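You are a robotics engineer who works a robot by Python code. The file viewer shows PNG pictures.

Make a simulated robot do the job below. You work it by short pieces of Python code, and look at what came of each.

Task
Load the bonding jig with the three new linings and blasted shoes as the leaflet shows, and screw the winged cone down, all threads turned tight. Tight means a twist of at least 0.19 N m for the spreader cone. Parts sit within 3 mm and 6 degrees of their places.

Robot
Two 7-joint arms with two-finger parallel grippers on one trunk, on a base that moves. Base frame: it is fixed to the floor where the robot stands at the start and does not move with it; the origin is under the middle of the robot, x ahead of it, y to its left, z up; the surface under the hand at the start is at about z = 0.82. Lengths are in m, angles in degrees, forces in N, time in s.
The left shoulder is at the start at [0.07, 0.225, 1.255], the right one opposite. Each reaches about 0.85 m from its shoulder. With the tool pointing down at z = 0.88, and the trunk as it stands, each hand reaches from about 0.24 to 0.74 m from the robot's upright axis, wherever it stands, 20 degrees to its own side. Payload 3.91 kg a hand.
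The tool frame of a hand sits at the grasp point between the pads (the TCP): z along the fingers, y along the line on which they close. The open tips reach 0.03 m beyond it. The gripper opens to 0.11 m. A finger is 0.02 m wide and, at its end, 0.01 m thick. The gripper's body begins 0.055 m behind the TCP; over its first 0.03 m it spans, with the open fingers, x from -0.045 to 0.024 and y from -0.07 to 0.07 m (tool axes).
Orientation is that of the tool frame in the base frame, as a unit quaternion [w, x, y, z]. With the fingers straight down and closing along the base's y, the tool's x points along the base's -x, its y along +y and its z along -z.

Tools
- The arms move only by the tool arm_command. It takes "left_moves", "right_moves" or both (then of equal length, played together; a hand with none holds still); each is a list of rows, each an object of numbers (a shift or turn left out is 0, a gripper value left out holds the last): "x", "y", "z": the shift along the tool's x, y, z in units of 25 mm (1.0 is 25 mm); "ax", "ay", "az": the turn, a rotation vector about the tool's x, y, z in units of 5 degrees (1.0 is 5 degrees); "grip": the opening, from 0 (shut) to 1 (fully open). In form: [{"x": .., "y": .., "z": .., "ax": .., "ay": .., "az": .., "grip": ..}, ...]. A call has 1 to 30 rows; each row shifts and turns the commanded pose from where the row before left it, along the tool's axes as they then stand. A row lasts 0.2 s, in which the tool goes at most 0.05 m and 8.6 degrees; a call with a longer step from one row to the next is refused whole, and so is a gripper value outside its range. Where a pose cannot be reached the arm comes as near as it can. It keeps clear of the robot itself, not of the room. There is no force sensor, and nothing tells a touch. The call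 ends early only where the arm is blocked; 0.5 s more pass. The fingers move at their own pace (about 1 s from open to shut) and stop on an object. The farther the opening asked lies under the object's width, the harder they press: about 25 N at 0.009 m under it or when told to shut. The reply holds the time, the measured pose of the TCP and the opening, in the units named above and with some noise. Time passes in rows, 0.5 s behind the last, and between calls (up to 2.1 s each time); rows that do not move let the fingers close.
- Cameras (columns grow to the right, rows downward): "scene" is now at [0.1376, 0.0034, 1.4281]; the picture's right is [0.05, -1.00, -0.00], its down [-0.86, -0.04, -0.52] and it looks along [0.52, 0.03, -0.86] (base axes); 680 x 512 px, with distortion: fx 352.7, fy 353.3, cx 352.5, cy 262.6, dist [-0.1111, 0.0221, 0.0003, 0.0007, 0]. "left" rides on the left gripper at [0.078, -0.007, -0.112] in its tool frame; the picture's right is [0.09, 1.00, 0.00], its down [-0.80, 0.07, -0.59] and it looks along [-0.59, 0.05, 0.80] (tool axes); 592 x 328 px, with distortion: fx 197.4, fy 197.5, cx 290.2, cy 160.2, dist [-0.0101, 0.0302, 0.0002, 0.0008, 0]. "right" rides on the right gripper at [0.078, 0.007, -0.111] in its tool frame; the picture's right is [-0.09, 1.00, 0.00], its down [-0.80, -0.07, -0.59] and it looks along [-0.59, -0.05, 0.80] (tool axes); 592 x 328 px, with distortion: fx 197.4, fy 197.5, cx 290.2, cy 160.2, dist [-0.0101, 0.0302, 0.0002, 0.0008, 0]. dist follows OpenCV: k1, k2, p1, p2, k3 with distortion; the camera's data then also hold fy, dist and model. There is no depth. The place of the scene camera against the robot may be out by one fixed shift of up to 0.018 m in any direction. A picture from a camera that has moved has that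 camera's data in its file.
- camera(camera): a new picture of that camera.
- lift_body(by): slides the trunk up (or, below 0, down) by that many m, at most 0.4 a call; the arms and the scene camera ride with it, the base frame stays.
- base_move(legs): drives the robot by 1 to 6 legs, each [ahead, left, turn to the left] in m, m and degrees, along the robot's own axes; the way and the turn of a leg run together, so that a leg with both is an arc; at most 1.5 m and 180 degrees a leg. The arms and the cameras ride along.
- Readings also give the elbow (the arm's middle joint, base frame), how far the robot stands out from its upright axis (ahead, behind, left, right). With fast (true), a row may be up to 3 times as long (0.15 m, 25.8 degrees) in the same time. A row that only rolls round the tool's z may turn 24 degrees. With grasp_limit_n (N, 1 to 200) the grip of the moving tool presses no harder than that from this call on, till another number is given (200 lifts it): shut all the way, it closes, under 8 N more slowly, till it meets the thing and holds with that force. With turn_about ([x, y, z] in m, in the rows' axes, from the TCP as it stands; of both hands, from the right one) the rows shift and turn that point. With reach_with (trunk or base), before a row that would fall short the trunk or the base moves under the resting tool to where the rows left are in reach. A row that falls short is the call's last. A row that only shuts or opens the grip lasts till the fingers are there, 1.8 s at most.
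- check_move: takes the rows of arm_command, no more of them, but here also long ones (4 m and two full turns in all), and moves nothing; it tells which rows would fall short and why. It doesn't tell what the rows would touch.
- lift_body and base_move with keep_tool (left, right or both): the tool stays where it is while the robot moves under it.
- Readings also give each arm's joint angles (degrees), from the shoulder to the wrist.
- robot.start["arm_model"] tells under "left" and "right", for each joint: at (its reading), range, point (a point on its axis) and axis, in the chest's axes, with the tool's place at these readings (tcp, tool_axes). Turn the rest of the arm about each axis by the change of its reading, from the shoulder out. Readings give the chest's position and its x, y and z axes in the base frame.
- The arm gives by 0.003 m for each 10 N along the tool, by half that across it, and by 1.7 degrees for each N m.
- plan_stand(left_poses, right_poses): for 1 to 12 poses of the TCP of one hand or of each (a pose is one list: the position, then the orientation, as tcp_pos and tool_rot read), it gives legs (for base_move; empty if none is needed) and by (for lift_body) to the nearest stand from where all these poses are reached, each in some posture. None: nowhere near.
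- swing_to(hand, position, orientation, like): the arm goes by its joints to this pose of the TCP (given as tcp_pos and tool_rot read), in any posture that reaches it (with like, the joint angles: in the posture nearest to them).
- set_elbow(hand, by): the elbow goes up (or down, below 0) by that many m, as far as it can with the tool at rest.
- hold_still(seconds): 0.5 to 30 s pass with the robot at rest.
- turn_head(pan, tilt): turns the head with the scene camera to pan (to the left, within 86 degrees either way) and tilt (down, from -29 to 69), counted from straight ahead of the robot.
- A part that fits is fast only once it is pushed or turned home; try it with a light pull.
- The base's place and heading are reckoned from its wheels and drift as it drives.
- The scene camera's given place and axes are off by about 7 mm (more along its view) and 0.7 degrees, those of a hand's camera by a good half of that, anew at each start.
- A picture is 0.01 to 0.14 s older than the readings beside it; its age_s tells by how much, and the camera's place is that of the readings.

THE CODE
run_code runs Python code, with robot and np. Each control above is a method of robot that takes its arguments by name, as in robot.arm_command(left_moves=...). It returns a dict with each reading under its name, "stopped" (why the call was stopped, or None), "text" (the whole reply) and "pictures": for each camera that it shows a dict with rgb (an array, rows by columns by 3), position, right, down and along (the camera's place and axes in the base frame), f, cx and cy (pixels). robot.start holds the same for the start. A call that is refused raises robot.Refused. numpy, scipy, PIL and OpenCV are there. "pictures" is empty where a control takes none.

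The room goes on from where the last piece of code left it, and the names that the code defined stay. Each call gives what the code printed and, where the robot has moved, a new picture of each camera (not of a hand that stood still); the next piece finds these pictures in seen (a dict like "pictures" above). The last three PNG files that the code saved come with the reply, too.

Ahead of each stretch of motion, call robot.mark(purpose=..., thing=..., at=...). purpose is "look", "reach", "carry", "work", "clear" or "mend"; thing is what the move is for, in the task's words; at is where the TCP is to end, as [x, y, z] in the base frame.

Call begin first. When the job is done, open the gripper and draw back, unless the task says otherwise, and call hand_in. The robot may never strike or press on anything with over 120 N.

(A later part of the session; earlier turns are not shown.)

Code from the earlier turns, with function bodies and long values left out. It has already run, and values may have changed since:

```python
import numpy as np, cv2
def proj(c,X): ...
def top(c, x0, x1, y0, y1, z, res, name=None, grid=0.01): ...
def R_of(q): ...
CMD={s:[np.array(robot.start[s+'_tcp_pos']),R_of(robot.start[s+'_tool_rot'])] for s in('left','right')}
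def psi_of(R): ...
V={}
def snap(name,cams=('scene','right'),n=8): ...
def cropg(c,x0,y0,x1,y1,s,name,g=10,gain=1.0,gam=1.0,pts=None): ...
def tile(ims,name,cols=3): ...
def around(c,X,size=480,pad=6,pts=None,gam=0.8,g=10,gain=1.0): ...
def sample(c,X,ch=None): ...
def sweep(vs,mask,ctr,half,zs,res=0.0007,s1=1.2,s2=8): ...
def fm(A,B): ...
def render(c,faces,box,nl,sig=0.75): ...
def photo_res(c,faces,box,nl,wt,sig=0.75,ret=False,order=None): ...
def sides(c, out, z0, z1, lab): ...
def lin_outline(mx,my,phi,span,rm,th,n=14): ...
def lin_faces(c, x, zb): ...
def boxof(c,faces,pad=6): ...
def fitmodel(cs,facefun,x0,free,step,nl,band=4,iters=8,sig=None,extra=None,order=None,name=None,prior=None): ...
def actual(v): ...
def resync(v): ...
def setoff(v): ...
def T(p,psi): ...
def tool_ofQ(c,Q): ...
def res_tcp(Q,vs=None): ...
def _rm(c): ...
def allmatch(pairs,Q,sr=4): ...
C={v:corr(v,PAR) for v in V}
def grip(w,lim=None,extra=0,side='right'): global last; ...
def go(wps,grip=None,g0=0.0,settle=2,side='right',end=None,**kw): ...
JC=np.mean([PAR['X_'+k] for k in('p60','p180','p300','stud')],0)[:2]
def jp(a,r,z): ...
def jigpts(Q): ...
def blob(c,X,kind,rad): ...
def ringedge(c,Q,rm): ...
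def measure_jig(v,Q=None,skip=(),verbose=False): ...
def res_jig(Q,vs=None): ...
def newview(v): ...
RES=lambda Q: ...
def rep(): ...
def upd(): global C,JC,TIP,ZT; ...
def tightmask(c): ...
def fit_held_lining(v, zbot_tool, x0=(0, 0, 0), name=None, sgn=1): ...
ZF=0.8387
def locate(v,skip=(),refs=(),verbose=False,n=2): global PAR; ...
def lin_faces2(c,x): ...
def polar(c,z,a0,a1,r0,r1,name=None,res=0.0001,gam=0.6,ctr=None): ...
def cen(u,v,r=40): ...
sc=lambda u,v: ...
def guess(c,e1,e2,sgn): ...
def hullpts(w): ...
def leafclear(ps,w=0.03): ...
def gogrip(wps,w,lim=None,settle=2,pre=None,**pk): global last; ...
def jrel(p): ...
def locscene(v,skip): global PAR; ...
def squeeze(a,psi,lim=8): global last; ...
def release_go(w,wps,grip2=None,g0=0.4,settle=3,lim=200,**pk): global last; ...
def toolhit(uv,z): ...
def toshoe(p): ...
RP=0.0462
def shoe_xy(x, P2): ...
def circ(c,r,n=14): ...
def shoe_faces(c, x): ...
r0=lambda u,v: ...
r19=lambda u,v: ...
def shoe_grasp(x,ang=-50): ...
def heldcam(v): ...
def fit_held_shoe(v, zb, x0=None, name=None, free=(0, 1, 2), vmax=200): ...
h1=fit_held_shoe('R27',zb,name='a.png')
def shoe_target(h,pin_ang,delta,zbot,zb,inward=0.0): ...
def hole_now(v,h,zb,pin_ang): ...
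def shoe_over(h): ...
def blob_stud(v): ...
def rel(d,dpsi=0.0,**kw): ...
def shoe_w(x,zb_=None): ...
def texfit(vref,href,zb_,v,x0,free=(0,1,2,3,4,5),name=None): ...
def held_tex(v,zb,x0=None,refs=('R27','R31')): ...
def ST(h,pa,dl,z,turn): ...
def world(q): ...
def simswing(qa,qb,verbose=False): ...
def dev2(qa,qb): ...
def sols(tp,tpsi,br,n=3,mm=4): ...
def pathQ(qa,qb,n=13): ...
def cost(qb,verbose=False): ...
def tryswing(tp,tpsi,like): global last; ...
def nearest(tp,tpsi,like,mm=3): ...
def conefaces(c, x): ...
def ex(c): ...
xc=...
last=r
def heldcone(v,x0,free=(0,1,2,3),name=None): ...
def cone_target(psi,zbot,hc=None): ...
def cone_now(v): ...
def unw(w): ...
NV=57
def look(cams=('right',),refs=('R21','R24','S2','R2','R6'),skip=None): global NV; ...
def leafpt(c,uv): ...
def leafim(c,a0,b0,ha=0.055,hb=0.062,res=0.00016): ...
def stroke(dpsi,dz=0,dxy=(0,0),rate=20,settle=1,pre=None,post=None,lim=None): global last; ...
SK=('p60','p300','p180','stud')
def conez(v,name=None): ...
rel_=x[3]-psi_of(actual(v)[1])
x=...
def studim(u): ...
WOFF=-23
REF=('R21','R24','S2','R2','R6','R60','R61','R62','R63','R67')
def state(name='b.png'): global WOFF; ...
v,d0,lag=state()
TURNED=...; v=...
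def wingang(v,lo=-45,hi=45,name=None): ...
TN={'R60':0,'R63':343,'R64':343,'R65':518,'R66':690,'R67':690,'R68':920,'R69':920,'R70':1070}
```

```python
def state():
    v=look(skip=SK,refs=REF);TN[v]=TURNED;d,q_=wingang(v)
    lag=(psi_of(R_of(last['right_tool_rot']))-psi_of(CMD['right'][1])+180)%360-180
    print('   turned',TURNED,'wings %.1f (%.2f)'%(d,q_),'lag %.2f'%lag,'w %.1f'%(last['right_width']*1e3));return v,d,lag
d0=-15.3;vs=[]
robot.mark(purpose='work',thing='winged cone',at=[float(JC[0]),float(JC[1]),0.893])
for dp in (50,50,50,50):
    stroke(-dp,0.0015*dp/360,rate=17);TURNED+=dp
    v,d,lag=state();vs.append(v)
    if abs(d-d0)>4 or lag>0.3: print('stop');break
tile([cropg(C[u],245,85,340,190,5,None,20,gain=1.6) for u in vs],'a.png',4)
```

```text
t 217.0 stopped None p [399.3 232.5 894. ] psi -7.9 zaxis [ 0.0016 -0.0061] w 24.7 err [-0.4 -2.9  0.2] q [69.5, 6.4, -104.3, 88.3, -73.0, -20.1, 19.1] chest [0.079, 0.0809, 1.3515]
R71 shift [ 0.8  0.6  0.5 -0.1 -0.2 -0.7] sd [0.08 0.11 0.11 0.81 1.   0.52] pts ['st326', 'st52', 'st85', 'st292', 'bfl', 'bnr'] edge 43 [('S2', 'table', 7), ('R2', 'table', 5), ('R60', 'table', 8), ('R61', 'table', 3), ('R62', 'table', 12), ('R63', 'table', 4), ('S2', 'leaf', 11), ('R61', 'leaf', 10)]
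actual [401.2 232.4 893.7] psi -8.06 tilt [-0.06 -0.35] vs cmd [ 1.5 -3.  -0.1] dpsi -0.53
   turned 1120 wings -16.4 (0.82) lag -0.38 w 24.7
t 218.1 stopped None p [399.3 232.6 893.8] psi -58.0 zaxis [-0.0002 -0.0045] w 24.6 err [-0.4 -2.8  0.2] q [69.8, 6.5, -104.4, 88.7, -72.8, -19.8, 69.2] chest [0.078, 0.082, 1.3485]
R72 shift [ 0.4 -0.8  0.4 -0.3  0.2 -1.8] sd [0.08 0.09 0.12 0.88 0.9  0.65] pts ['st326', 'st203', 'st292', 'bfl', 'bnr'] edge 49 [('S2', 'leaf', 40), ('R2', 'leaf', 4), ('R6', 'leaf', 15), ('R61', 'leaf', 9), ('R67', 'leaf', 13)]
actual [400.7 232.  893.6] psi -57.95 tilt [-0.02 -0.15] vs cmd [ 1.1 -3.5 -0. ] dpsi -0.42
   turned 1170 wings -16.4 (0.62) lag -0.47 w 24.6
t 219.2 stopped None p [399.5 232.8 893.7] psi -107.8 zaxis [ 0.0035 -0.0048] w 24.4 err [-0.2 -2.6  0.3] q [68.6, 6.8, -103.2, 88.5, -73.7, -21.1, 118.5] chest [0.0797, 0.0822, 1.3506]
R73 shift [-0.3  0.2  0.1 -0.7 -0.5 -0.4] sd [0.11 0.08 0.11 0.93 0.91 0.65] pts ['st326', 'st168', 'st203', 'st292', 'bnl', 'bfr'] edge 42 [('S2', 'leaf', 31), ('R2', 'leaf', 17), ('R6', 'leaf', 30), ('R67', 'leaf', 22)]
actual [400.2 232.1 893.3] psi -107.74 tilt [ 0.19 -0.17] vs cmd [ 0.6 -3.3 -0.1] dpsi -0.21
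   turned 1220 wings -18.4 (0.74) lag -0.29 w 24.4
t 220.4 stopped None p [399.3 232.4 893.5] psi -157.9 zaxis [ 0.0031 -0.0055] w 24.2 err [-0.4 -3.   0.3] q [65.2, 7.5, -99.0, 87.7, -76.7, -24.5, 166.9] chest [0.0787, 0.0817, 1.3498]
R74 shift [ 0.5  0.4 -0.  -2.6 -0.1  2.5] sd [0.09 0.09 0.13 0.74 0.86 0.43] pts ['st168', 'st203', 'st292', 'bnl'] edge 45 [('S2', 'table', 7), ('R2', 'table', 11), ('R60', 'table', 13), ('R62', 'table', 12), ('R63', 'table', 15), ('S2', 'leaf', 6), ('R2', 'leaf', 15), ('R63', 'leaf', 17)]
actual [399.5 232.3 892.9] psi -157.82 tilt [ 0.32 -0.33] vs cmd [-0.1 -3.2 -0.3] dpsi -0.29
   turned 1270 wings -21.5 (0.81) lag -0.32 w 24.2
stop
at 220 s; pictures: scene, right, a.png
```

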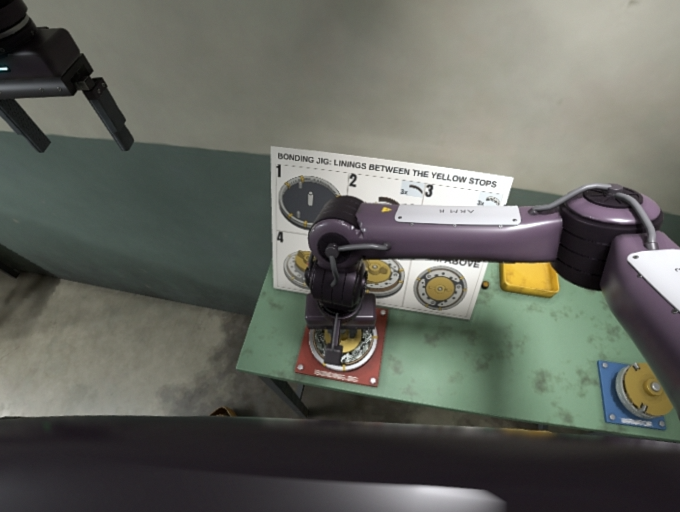

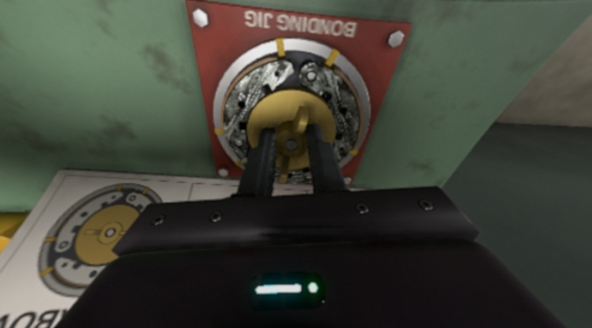

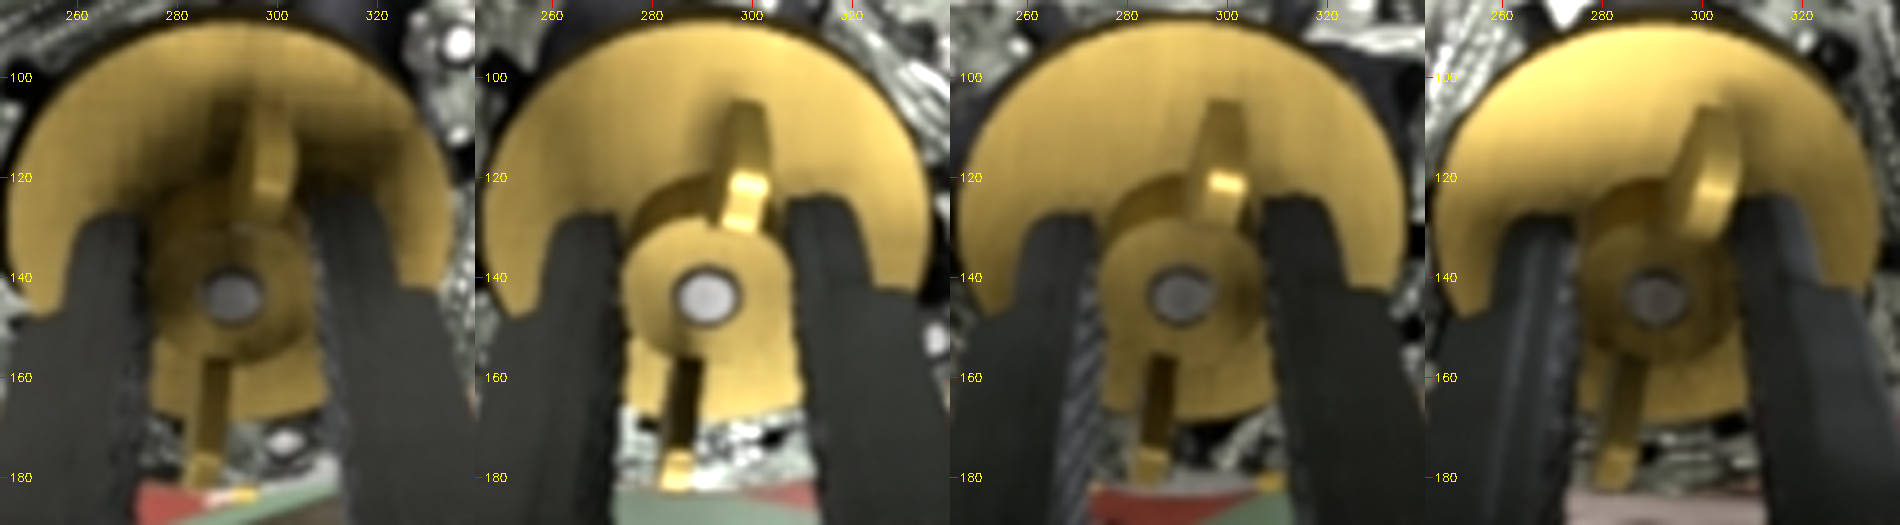

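```python
robot.mark(purpose='work',thing='winged cone',at=[float(JC[0]),float(JC[1]),0.893])
stroke(356,-0.0004,dxy=(0.0003,0.0003),rate=23,settle=2,pre=0.068,post=0.0)
v,d0,lag=state();vs=[v]
for dp in (55,55,55,55,55,55):
    r=stroke(-dp,0.0015*dp/360,rate=14);TURNED+=dp
    v,d,lag=state();vs.append(v)
    if d-d0>3.5 or lag>0.3 or r['stopped']: print('stop');break
    d0=min(d,d0)
tile([cropg(C[u],245,85,340,190,4,None,20,gain=1.6) for u in vs],'a.png',4)
```

```text
t 226.3 stopped None p [400.2 232.9 892.6] psi -161.7 zaxis [-0.0007 -0.0082] w 24.4 err [ 0.2 -2.8 -1. ] q [96.2, -8.9, -135.1, 94.7, -43.9, 2.7, -166.5] chest [0.0794, 0.0828, 1.3453]
R75 shift [-0.5  0.1  0.3 -0.8  0.  -0. ] sd [0.09 0.09 0.13 0.68 0.9  0.45] pts ['st85', 'st168', 'st203', 'st292', 'bnl', 'bnr'] edge 44 [('S2', 'table', 8), ('R2', 'table', 14), ('R60', 'table', 16), ('R62', 'table', 12), ('R63', 'table', 13), ('R2', 'leaf', 7), ('R63', 'leaf', 8)]
actual [400.4 232.6 892.3] psi -161.70 tilt [ 0.14 -0.43] vs cmd [ 0.4 -3.1 -1.3] dpsi -0.17
   turned 1270 wings -18.1 (0.82) lag -0.17 w 24.4
t 227.7 stopped None p [401.1 232.4 892.1] psi 143.2 zaxis [ 0.     -0.0063] w 24.0 err [ 1.1 -3.3 -1.3] q [88.1, -2.2, -125.5, 93.0, -54.9, -3.8, -118.9] chest [0.0794, 0.0824, 1.3454]
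R76 shift [ 1.   1.   0.1 -1.2  0.4 -0.1] sd [0.1  0.09 0.11 0.84 0.99 0.62] pts ['st52', 'st85', 'st168', 'st203', 'bfl', 'bnr'] edge 46 [('R2', 'table', 3), ('R60', 'table', 3), ('S2', 'leaf', 27), ('R61', 'leaf', 18)]
actual [400.  232.8 892.2] psi 143.15 tilt [ 0.06 -0.32] vs cmd [ 0.1 -3.  -1.2] dpsi -0.32
   turned 1325 wings -21.5 (0.76) lag -0.31 w 24.0
t 229.0 stopped None p [401.1 232.4 891.9] psi 88.2 zaxis [-0.0001 -0.0057] w 24.0 err [ 1.1 -3.3 -1.2] q [79.9, 2.7, -115.9, 91.1, -64.0, -10.7, -70.3] chest [0.0791, 0.0824, 1.3454]
R77 shift [ 1.  -0.3  1.2  1.  -0.3  0.2] sd [0.09 0.08 0.11 0.91 0.87 0.62] pts ['st52', 'st85', 'st168', 'bnl', 'bfr'] edge 38 [('S2', 'leaf', 43), ('R2', 'leaf', 17), ('R6', 'leaf', 43), ('R67', 'leaf', 28)]
actual [400.8 233.  891.9] psi 88.20 tilt [-0.05 -0.42] vs cmd [ 0.8 -2.8 -1.3] dpsi -0.27
   turned 1380 wings -22.9 (0.70) lag -0.26 w 24.0
t 230.3 stopped None p [401.  232.4 891.7] psi 33.6 zaxis [-0.0027 -0.005 ] w 24.0 err [ 1.  -3.3 -1.2] q [72.0, 5.9, -106.6, 89.4, -71.5, -17.8, -20.7] chest [0.0795, 0.0823, 1.3454]
R78 shift [ 1.1  0.3 -1.  -0.2  0.1 -0. ] sd [0.1  0.11 0.13 0.8  0.96 0.68] pts ['st326', 'st52', 'st85', 'st292', 'bnl', 'bfr'] edge 42 [('R21', 'table', 3), ('R2', 'table', 7), ('R60', 'table', 7), ('R62', 'table', 14), ('R63', 'table', 12)]
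actual [401.  232.8 891.8] psi 33.57 tilt [-0.12 -0.4 ] vs cmd [ 1.  -2.9 -1.1] dpsi 0.10
   turned 1435 wings -22.7 (0.76) lag 0.13 w 24.0
t 231.6 stopped None p [400.8 232.4 891.6] psi -21.0 zaxis [ 0.0048 -0.007 ] w 25.3 err [ 0.8 -3.3 -1.1] q [69.2, 6.4, -104.1, 88.4, -73.3, -20.7, 32.3] chest [0.0782, 0.0823, 1.3489]
R79 shift [ 0.8  0.3  1.4  0.1  0.6 -0.9] sd [0.08 0.11 0.1  0.83 0.93 0.51] pts ['st326', 'st52', 'st85', 'st292', 'bfl', 'bnr'] edge 44 [('S2', 'table', 7), ('R2', 'table', 5), ('R60', 'table', 11), ('R61', 'table', 4), ('R62', 'table', 9), ('R63', 'table', 3), ('S2', 'leaf', 19), ('R61', 'leaf', 14)]
actual [400.9 232.2 892. ] psi -21.13 tilt [ 0.28 -0.25] vs cmd [ 1.  -3.6 -0.6] dpsi 0.39
   turned 1490 wings 31.3 (0.89) lag 0.55 w 25.3
stop
at 232 s; pictures: scene, right, a.png
```

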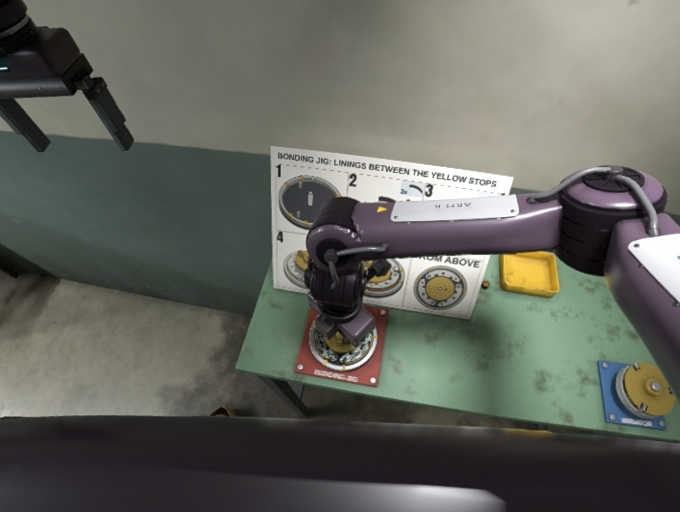

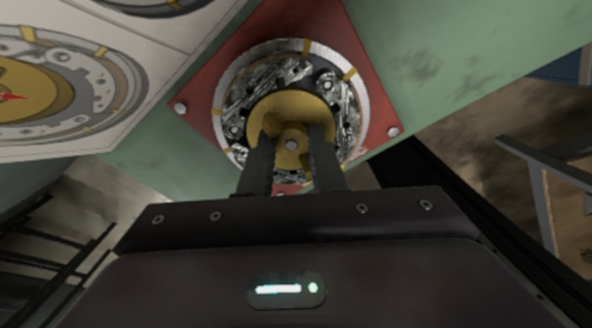

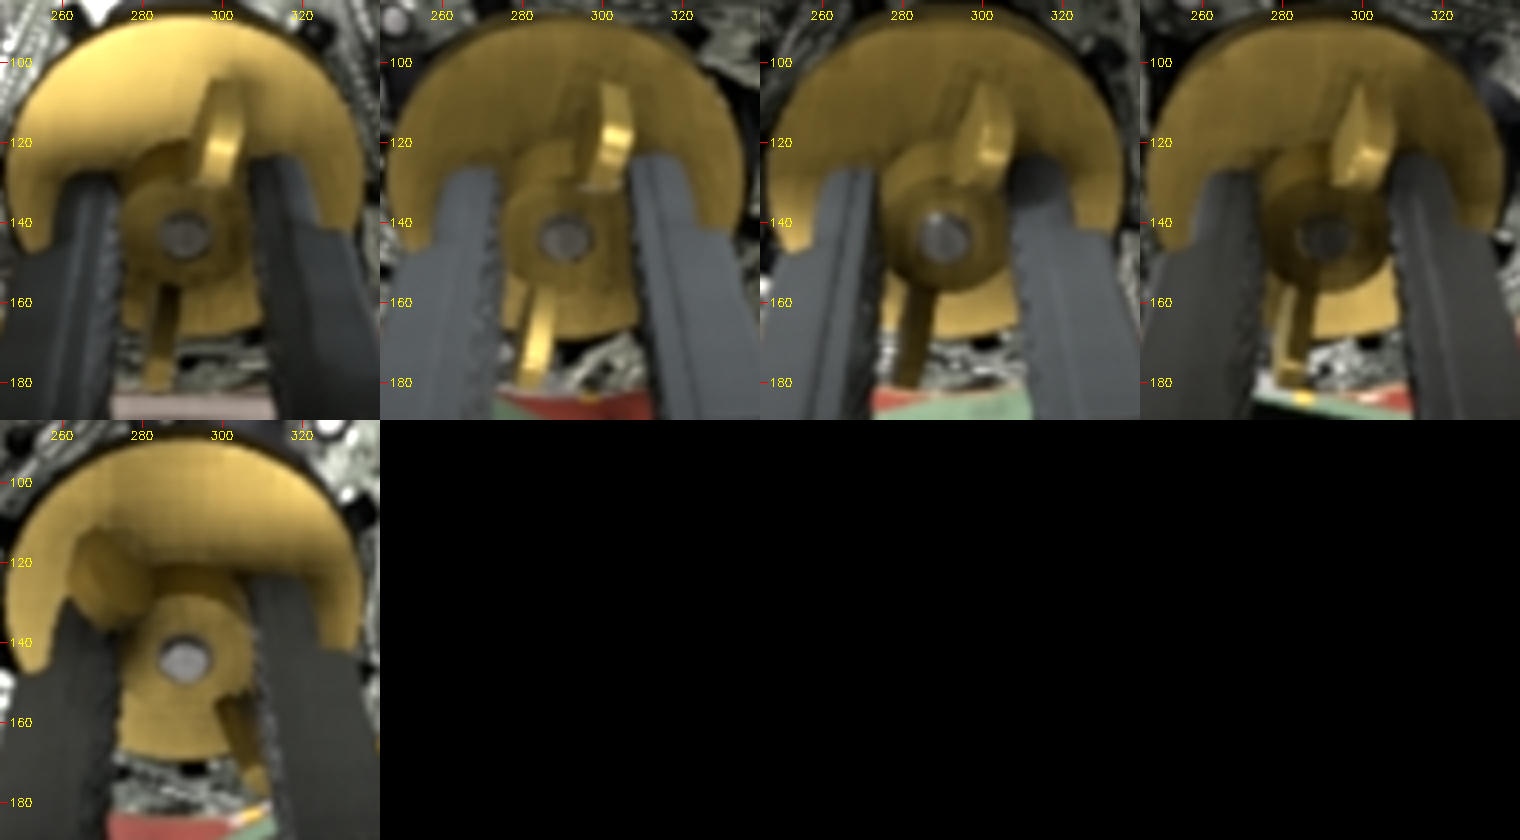

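```python
z_before=actual(v)[0][2];x_b=conez(v) if False else None
robot.mark(purpose='work',thing='winged cone',at=[float(JC[0]),float(JC[1]),0.895])
p=CMD['right'][0]+[0,0,0.004];go([(p,psi_of(CMD['right'][1]))],v=0.002,settle=1)
v,d,lag=state();print('TCP rose by %.1f mm of 4'%((actual(v)[0][2]-z_before)*1e3))
tile([cropg(C[u],245,85,340,190,6,None,20,gain=1.6) for u in ('R79',v)],'a.png',2)
```

```text
t 232.6 stopped None p [401.  232.4 891.6] psi -21.4 zaxis [-0.0007 -0.0039] w 25.3 err [ 1.  -3.3 -5.1] q [71.1, 6.0, -106.7, 88.9, -71.0, -18.7, 33.5] chest [0.0785, 0.0834, 1.3513]
R80 shift [-0.2 -0.7  0.5 -1.1  1.  -2.8] sd [0.08 0.11 0.1  0.81 0.93 0.51] pts ['st326', 'st52', 'st85', 'st292', 'bfl', 'bnr'] edge 43 [('S2', 'table', 7), ('R2', 'table', 6), ('R60', 'table', 10), ('R61', 'table', 4), ('R62', 'table', 8), ('S2', 'leaf', 19), ('R61', 'leaf', 14)]
actual [401.2 232.1 892.1] psi -21.44 tilt [-0.04 -0.1 ] vs cmd [ 1.2 -3.6 -4.6] dpsi 0.09
   turned 1490 wings 31.4 (0.89) lag 0.10 w 25.3
TCP rose by 0.0 mm of 4
at 233 s; pictures: scene, a.png
```

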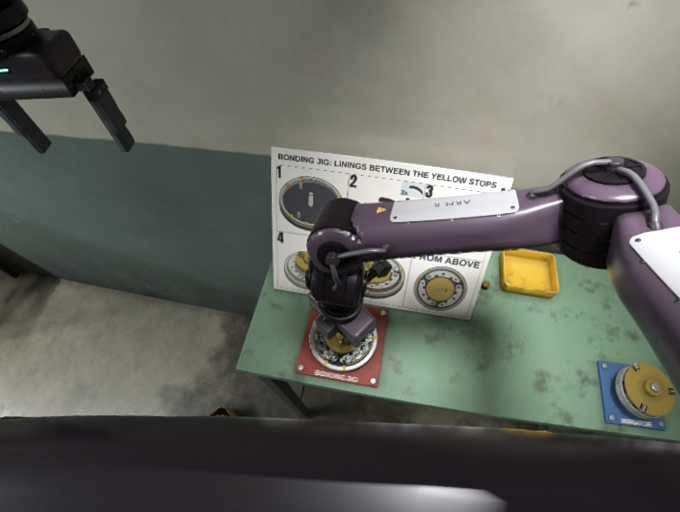

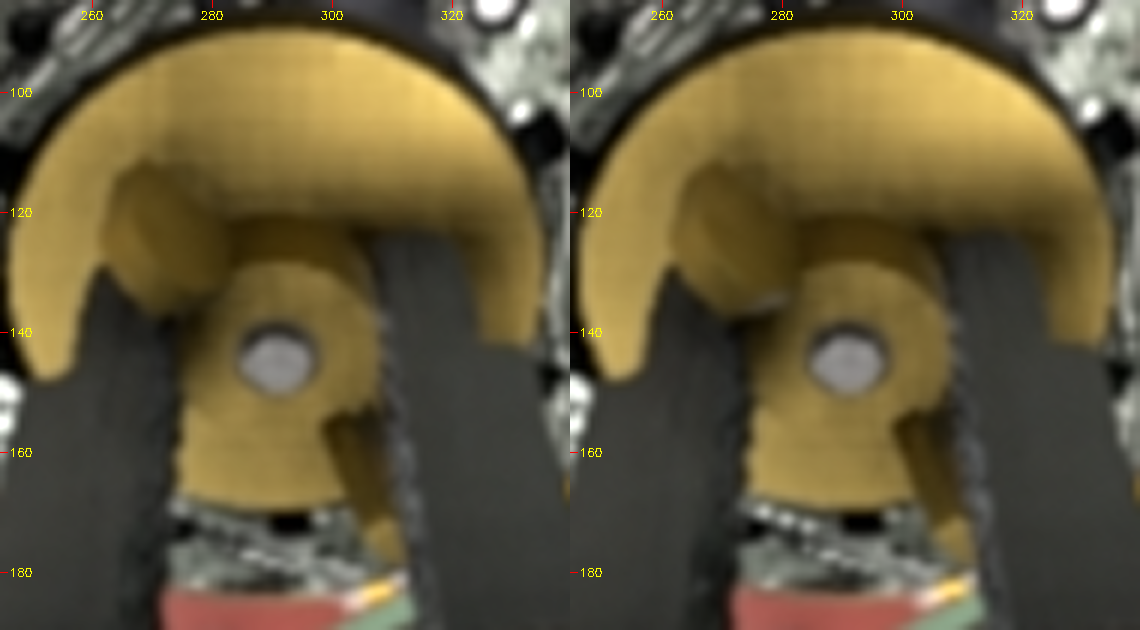

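```python
p=CMD['right'][0];a=psi_of(CMD['right'][1])
end=np.array([0.348,0.25,0.985])
robot.mark(purpose='clear',thing='winged cone',at=[float(x) for x in end])
release_go(0.048,[(p+[0,0,0.055],a),(end,a)],grip2=0.11,g0=0.6,settle=4,v=0.025,blend=0.015)
n=str(NV);NV+=1;snap(n,('scene','right','left'));v='R'+n
locate(v,skip=('stud',),refs=REF)
tile([top(C[v],0.32,0.48,0.1525,0.3125,0.8567,0.0002),top(C[v],0.32,0.48,0.1525,0.3125,0.8478,0.0002)],'a.png',2)
```

```text
leaf 0.068 rows 11
t 235.4 stopped None p [347.5 248.3 984.6] psi -21.6 zaxis [ 0.0055 -0.0031] w 109.8 err [-0.5 -1.7 -0.4] q [89.7, -1.7, -109.2, 103.1, -71.6, -4.9, 55.5] chest [0.0784, 0.0831, 1.3497]
R81 shift [ 1.2  0.5 -0.2  0.2 -0.5 -2.1] sd [0.17 0.18 0.21 0.95 1.   0.7 ] pts ['st52', 'st85', 'st168', 'st203', 'p60', 'p180', 'bfl', 'bnl', 'bnr'] edge 46 [('S2', 'table', 3), ('R60', 'table', 4), ('S2', 'leaf', 9), ('R61', 'leaf', 10)]
actual [349.1 248.2 984.7] psi -21.73 tilt [ 0.21 -0.17] vs cmd [ 1.1 -1.8 -0.3] dpsi -0.21
at 235 s; pictures: scene, right, a.png
```

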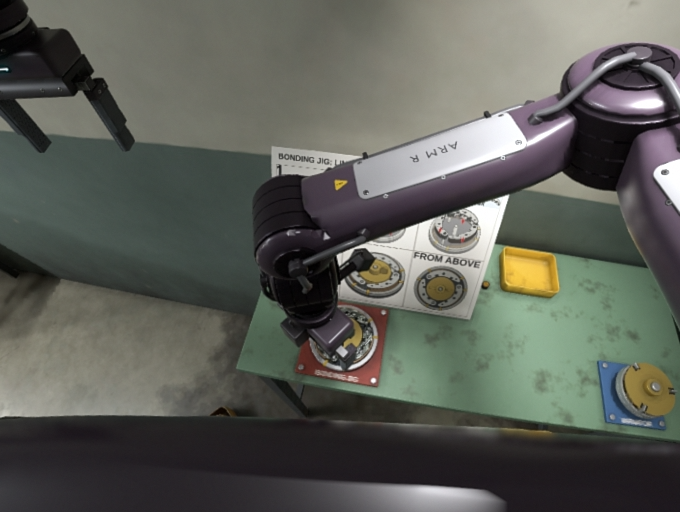

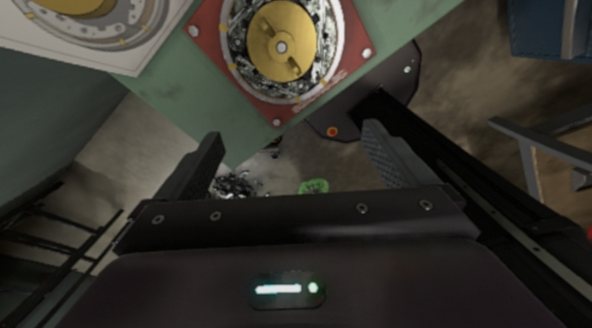

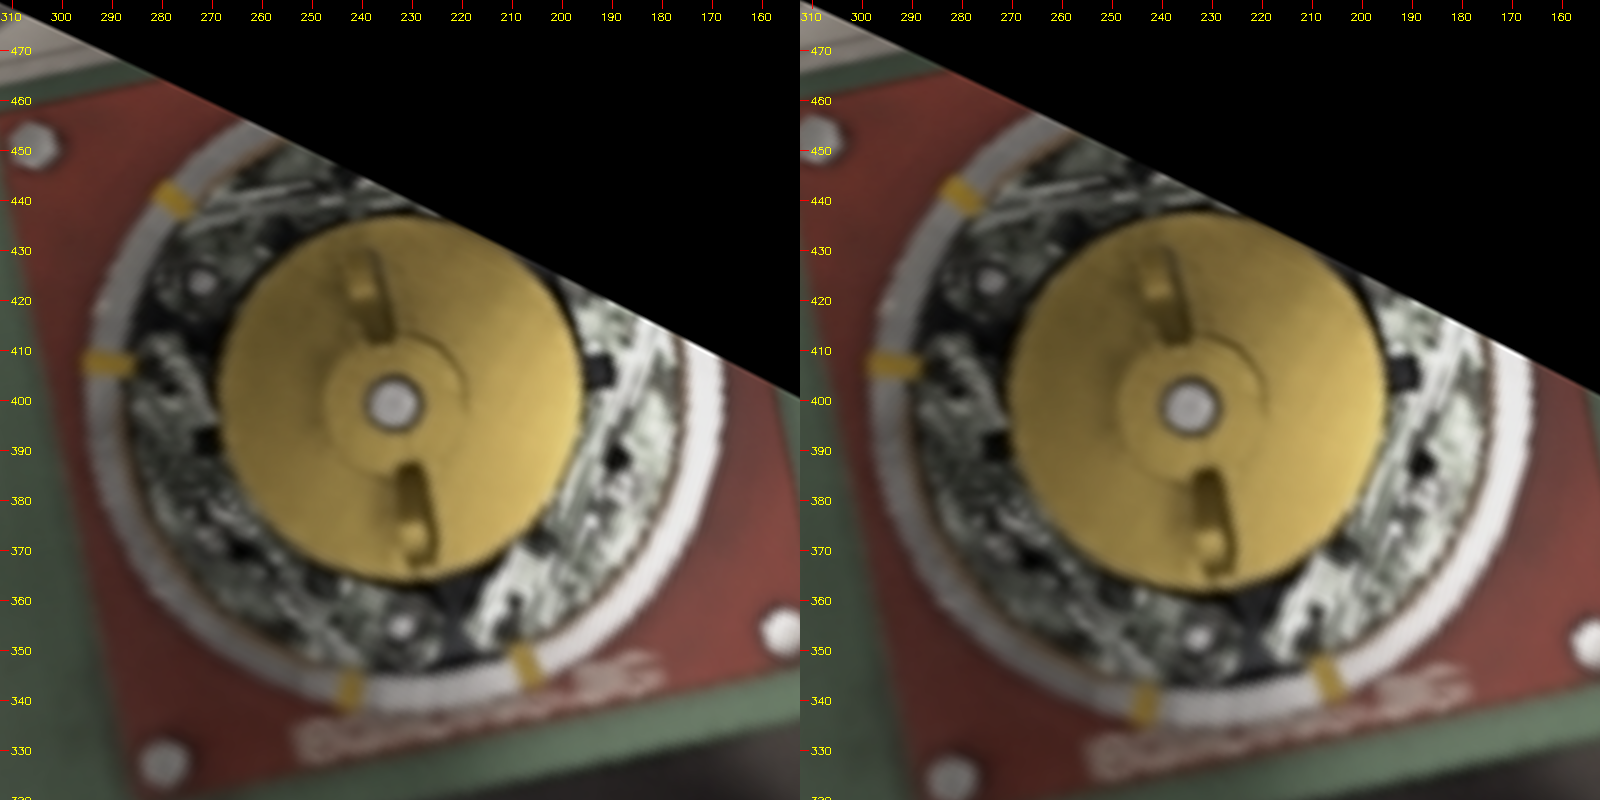

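```python
for pa,vs_ in ((60.05,('R78','R79')),(180.05,('R81','R76')),(300.05,('R81','R73'))):
    pin=jp(pa,RP,0);x0=[pin[0]*1e3,pin[1]*1e3,pa,(ZF+0.018)*1e3,0,0];print('pin',pa,np.round(pin[:2]*1e3,1))
    for u in vs_:
        try: texfit('R31',h1,None,u,x0,free=(0,1,2))
        except Exception as e: print(u,e)
tile([around(C[u],np.array([jp(a,0.068,0.848) for a in range(0,360,30)]),620,gain=1.3) for u in ('R78','R79','R76','R75')],'a.png',2)
tile([top(V[u],0.28,0.80,-0.45,0.42,0.825,0.0011,None,grid=0.1) for u in ('S2','S81')],'b.png',2)
print(last['text'])
```

```text
pin 60.05 [423.6 272.6]
tex [423.44 272.88  61.25 856.7    0.     0.  ] ncc 0.79
tex [423.59 273.53  61.02 856.7    0.     0.  ] ncc 0.77
pin 180.05 [354.4 232.5]
tex [353.86 232.28 178.89 856.7    0.     0.  ] ncc 0.72
tex [353.95 231.59 179.   856.7    0.     0.  ] ncc 0.73
pin 300.05 [423.7 192.5]
tex [424.36 192.16 300.24 856.7    0.     0.  ] ncc 0.70
tex [424.65 192.68 300.37 856.7    0.     0.  ] ncc 0.76
t: 235.4
left_tcp_pos: [0.3783, 0.5657, 1.2588]
left_tool_rot: [0.001, -0.17, 0.985, 0.0]
left_width: 0.1101
left_joint angles: [155.7, 51.0, -146.4, 102.9, -84.2, 34.6, 124.3]
left_elbow: [0.081, 0.5588, 1.5229]
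right_tcp_pos: [0.3475, 0.2483, 0.9846]
right_tool_rot: [0.001, 0.982, -0.187, 0.003]
right_width: 0.1098
right_joint angles: [89.7, -1.7, -109.2, 103.1, -71.6, -4.9, 55.5]
right_elbow: [0.4885, 0.0147, 1.3406]
right joints allow a turn about the tool's z of: [120.0, -200.0]
trunk travel left (down, up): [-0.845, 0.095]
robot x, y, heading: [0.0772, 0.0792, 19.7]
stands out: [0.5, 0.265, 0.535, 0.282]
chest position: [0.0784, 0.0831, 1.3497]
chest axes: [[0.9422, 0.335, -0.0037], [-0.335, 0.9422, -0.002], [0.0028, 0.0032, 1.0]]
head pan, tilt: [2.8, 58.7]
at 235 s; pictures: a.png, b.png
```

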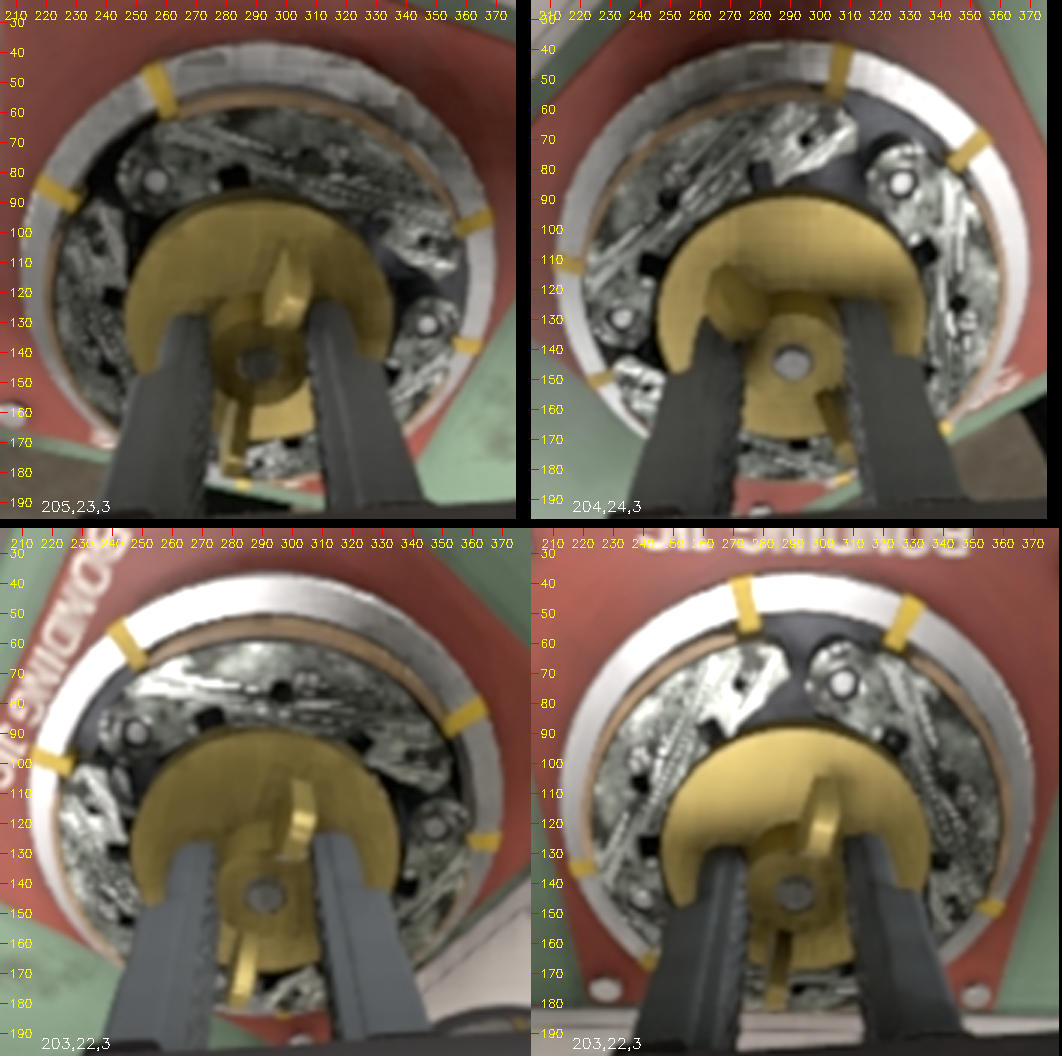

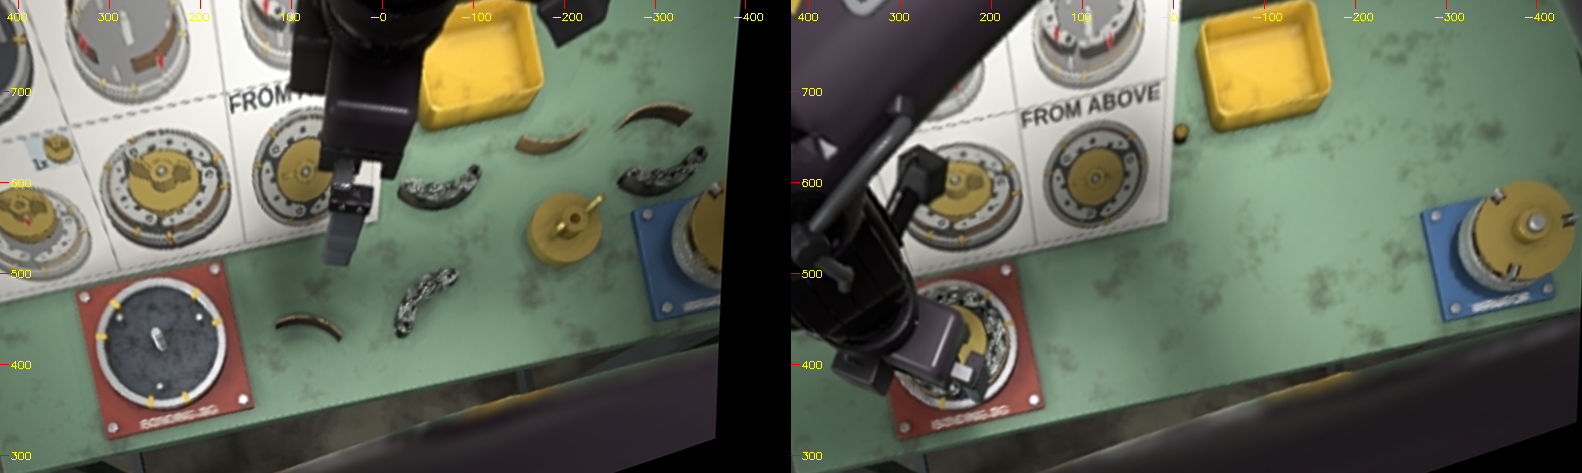

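Request:
hand_in()

```text
Handed in.
```

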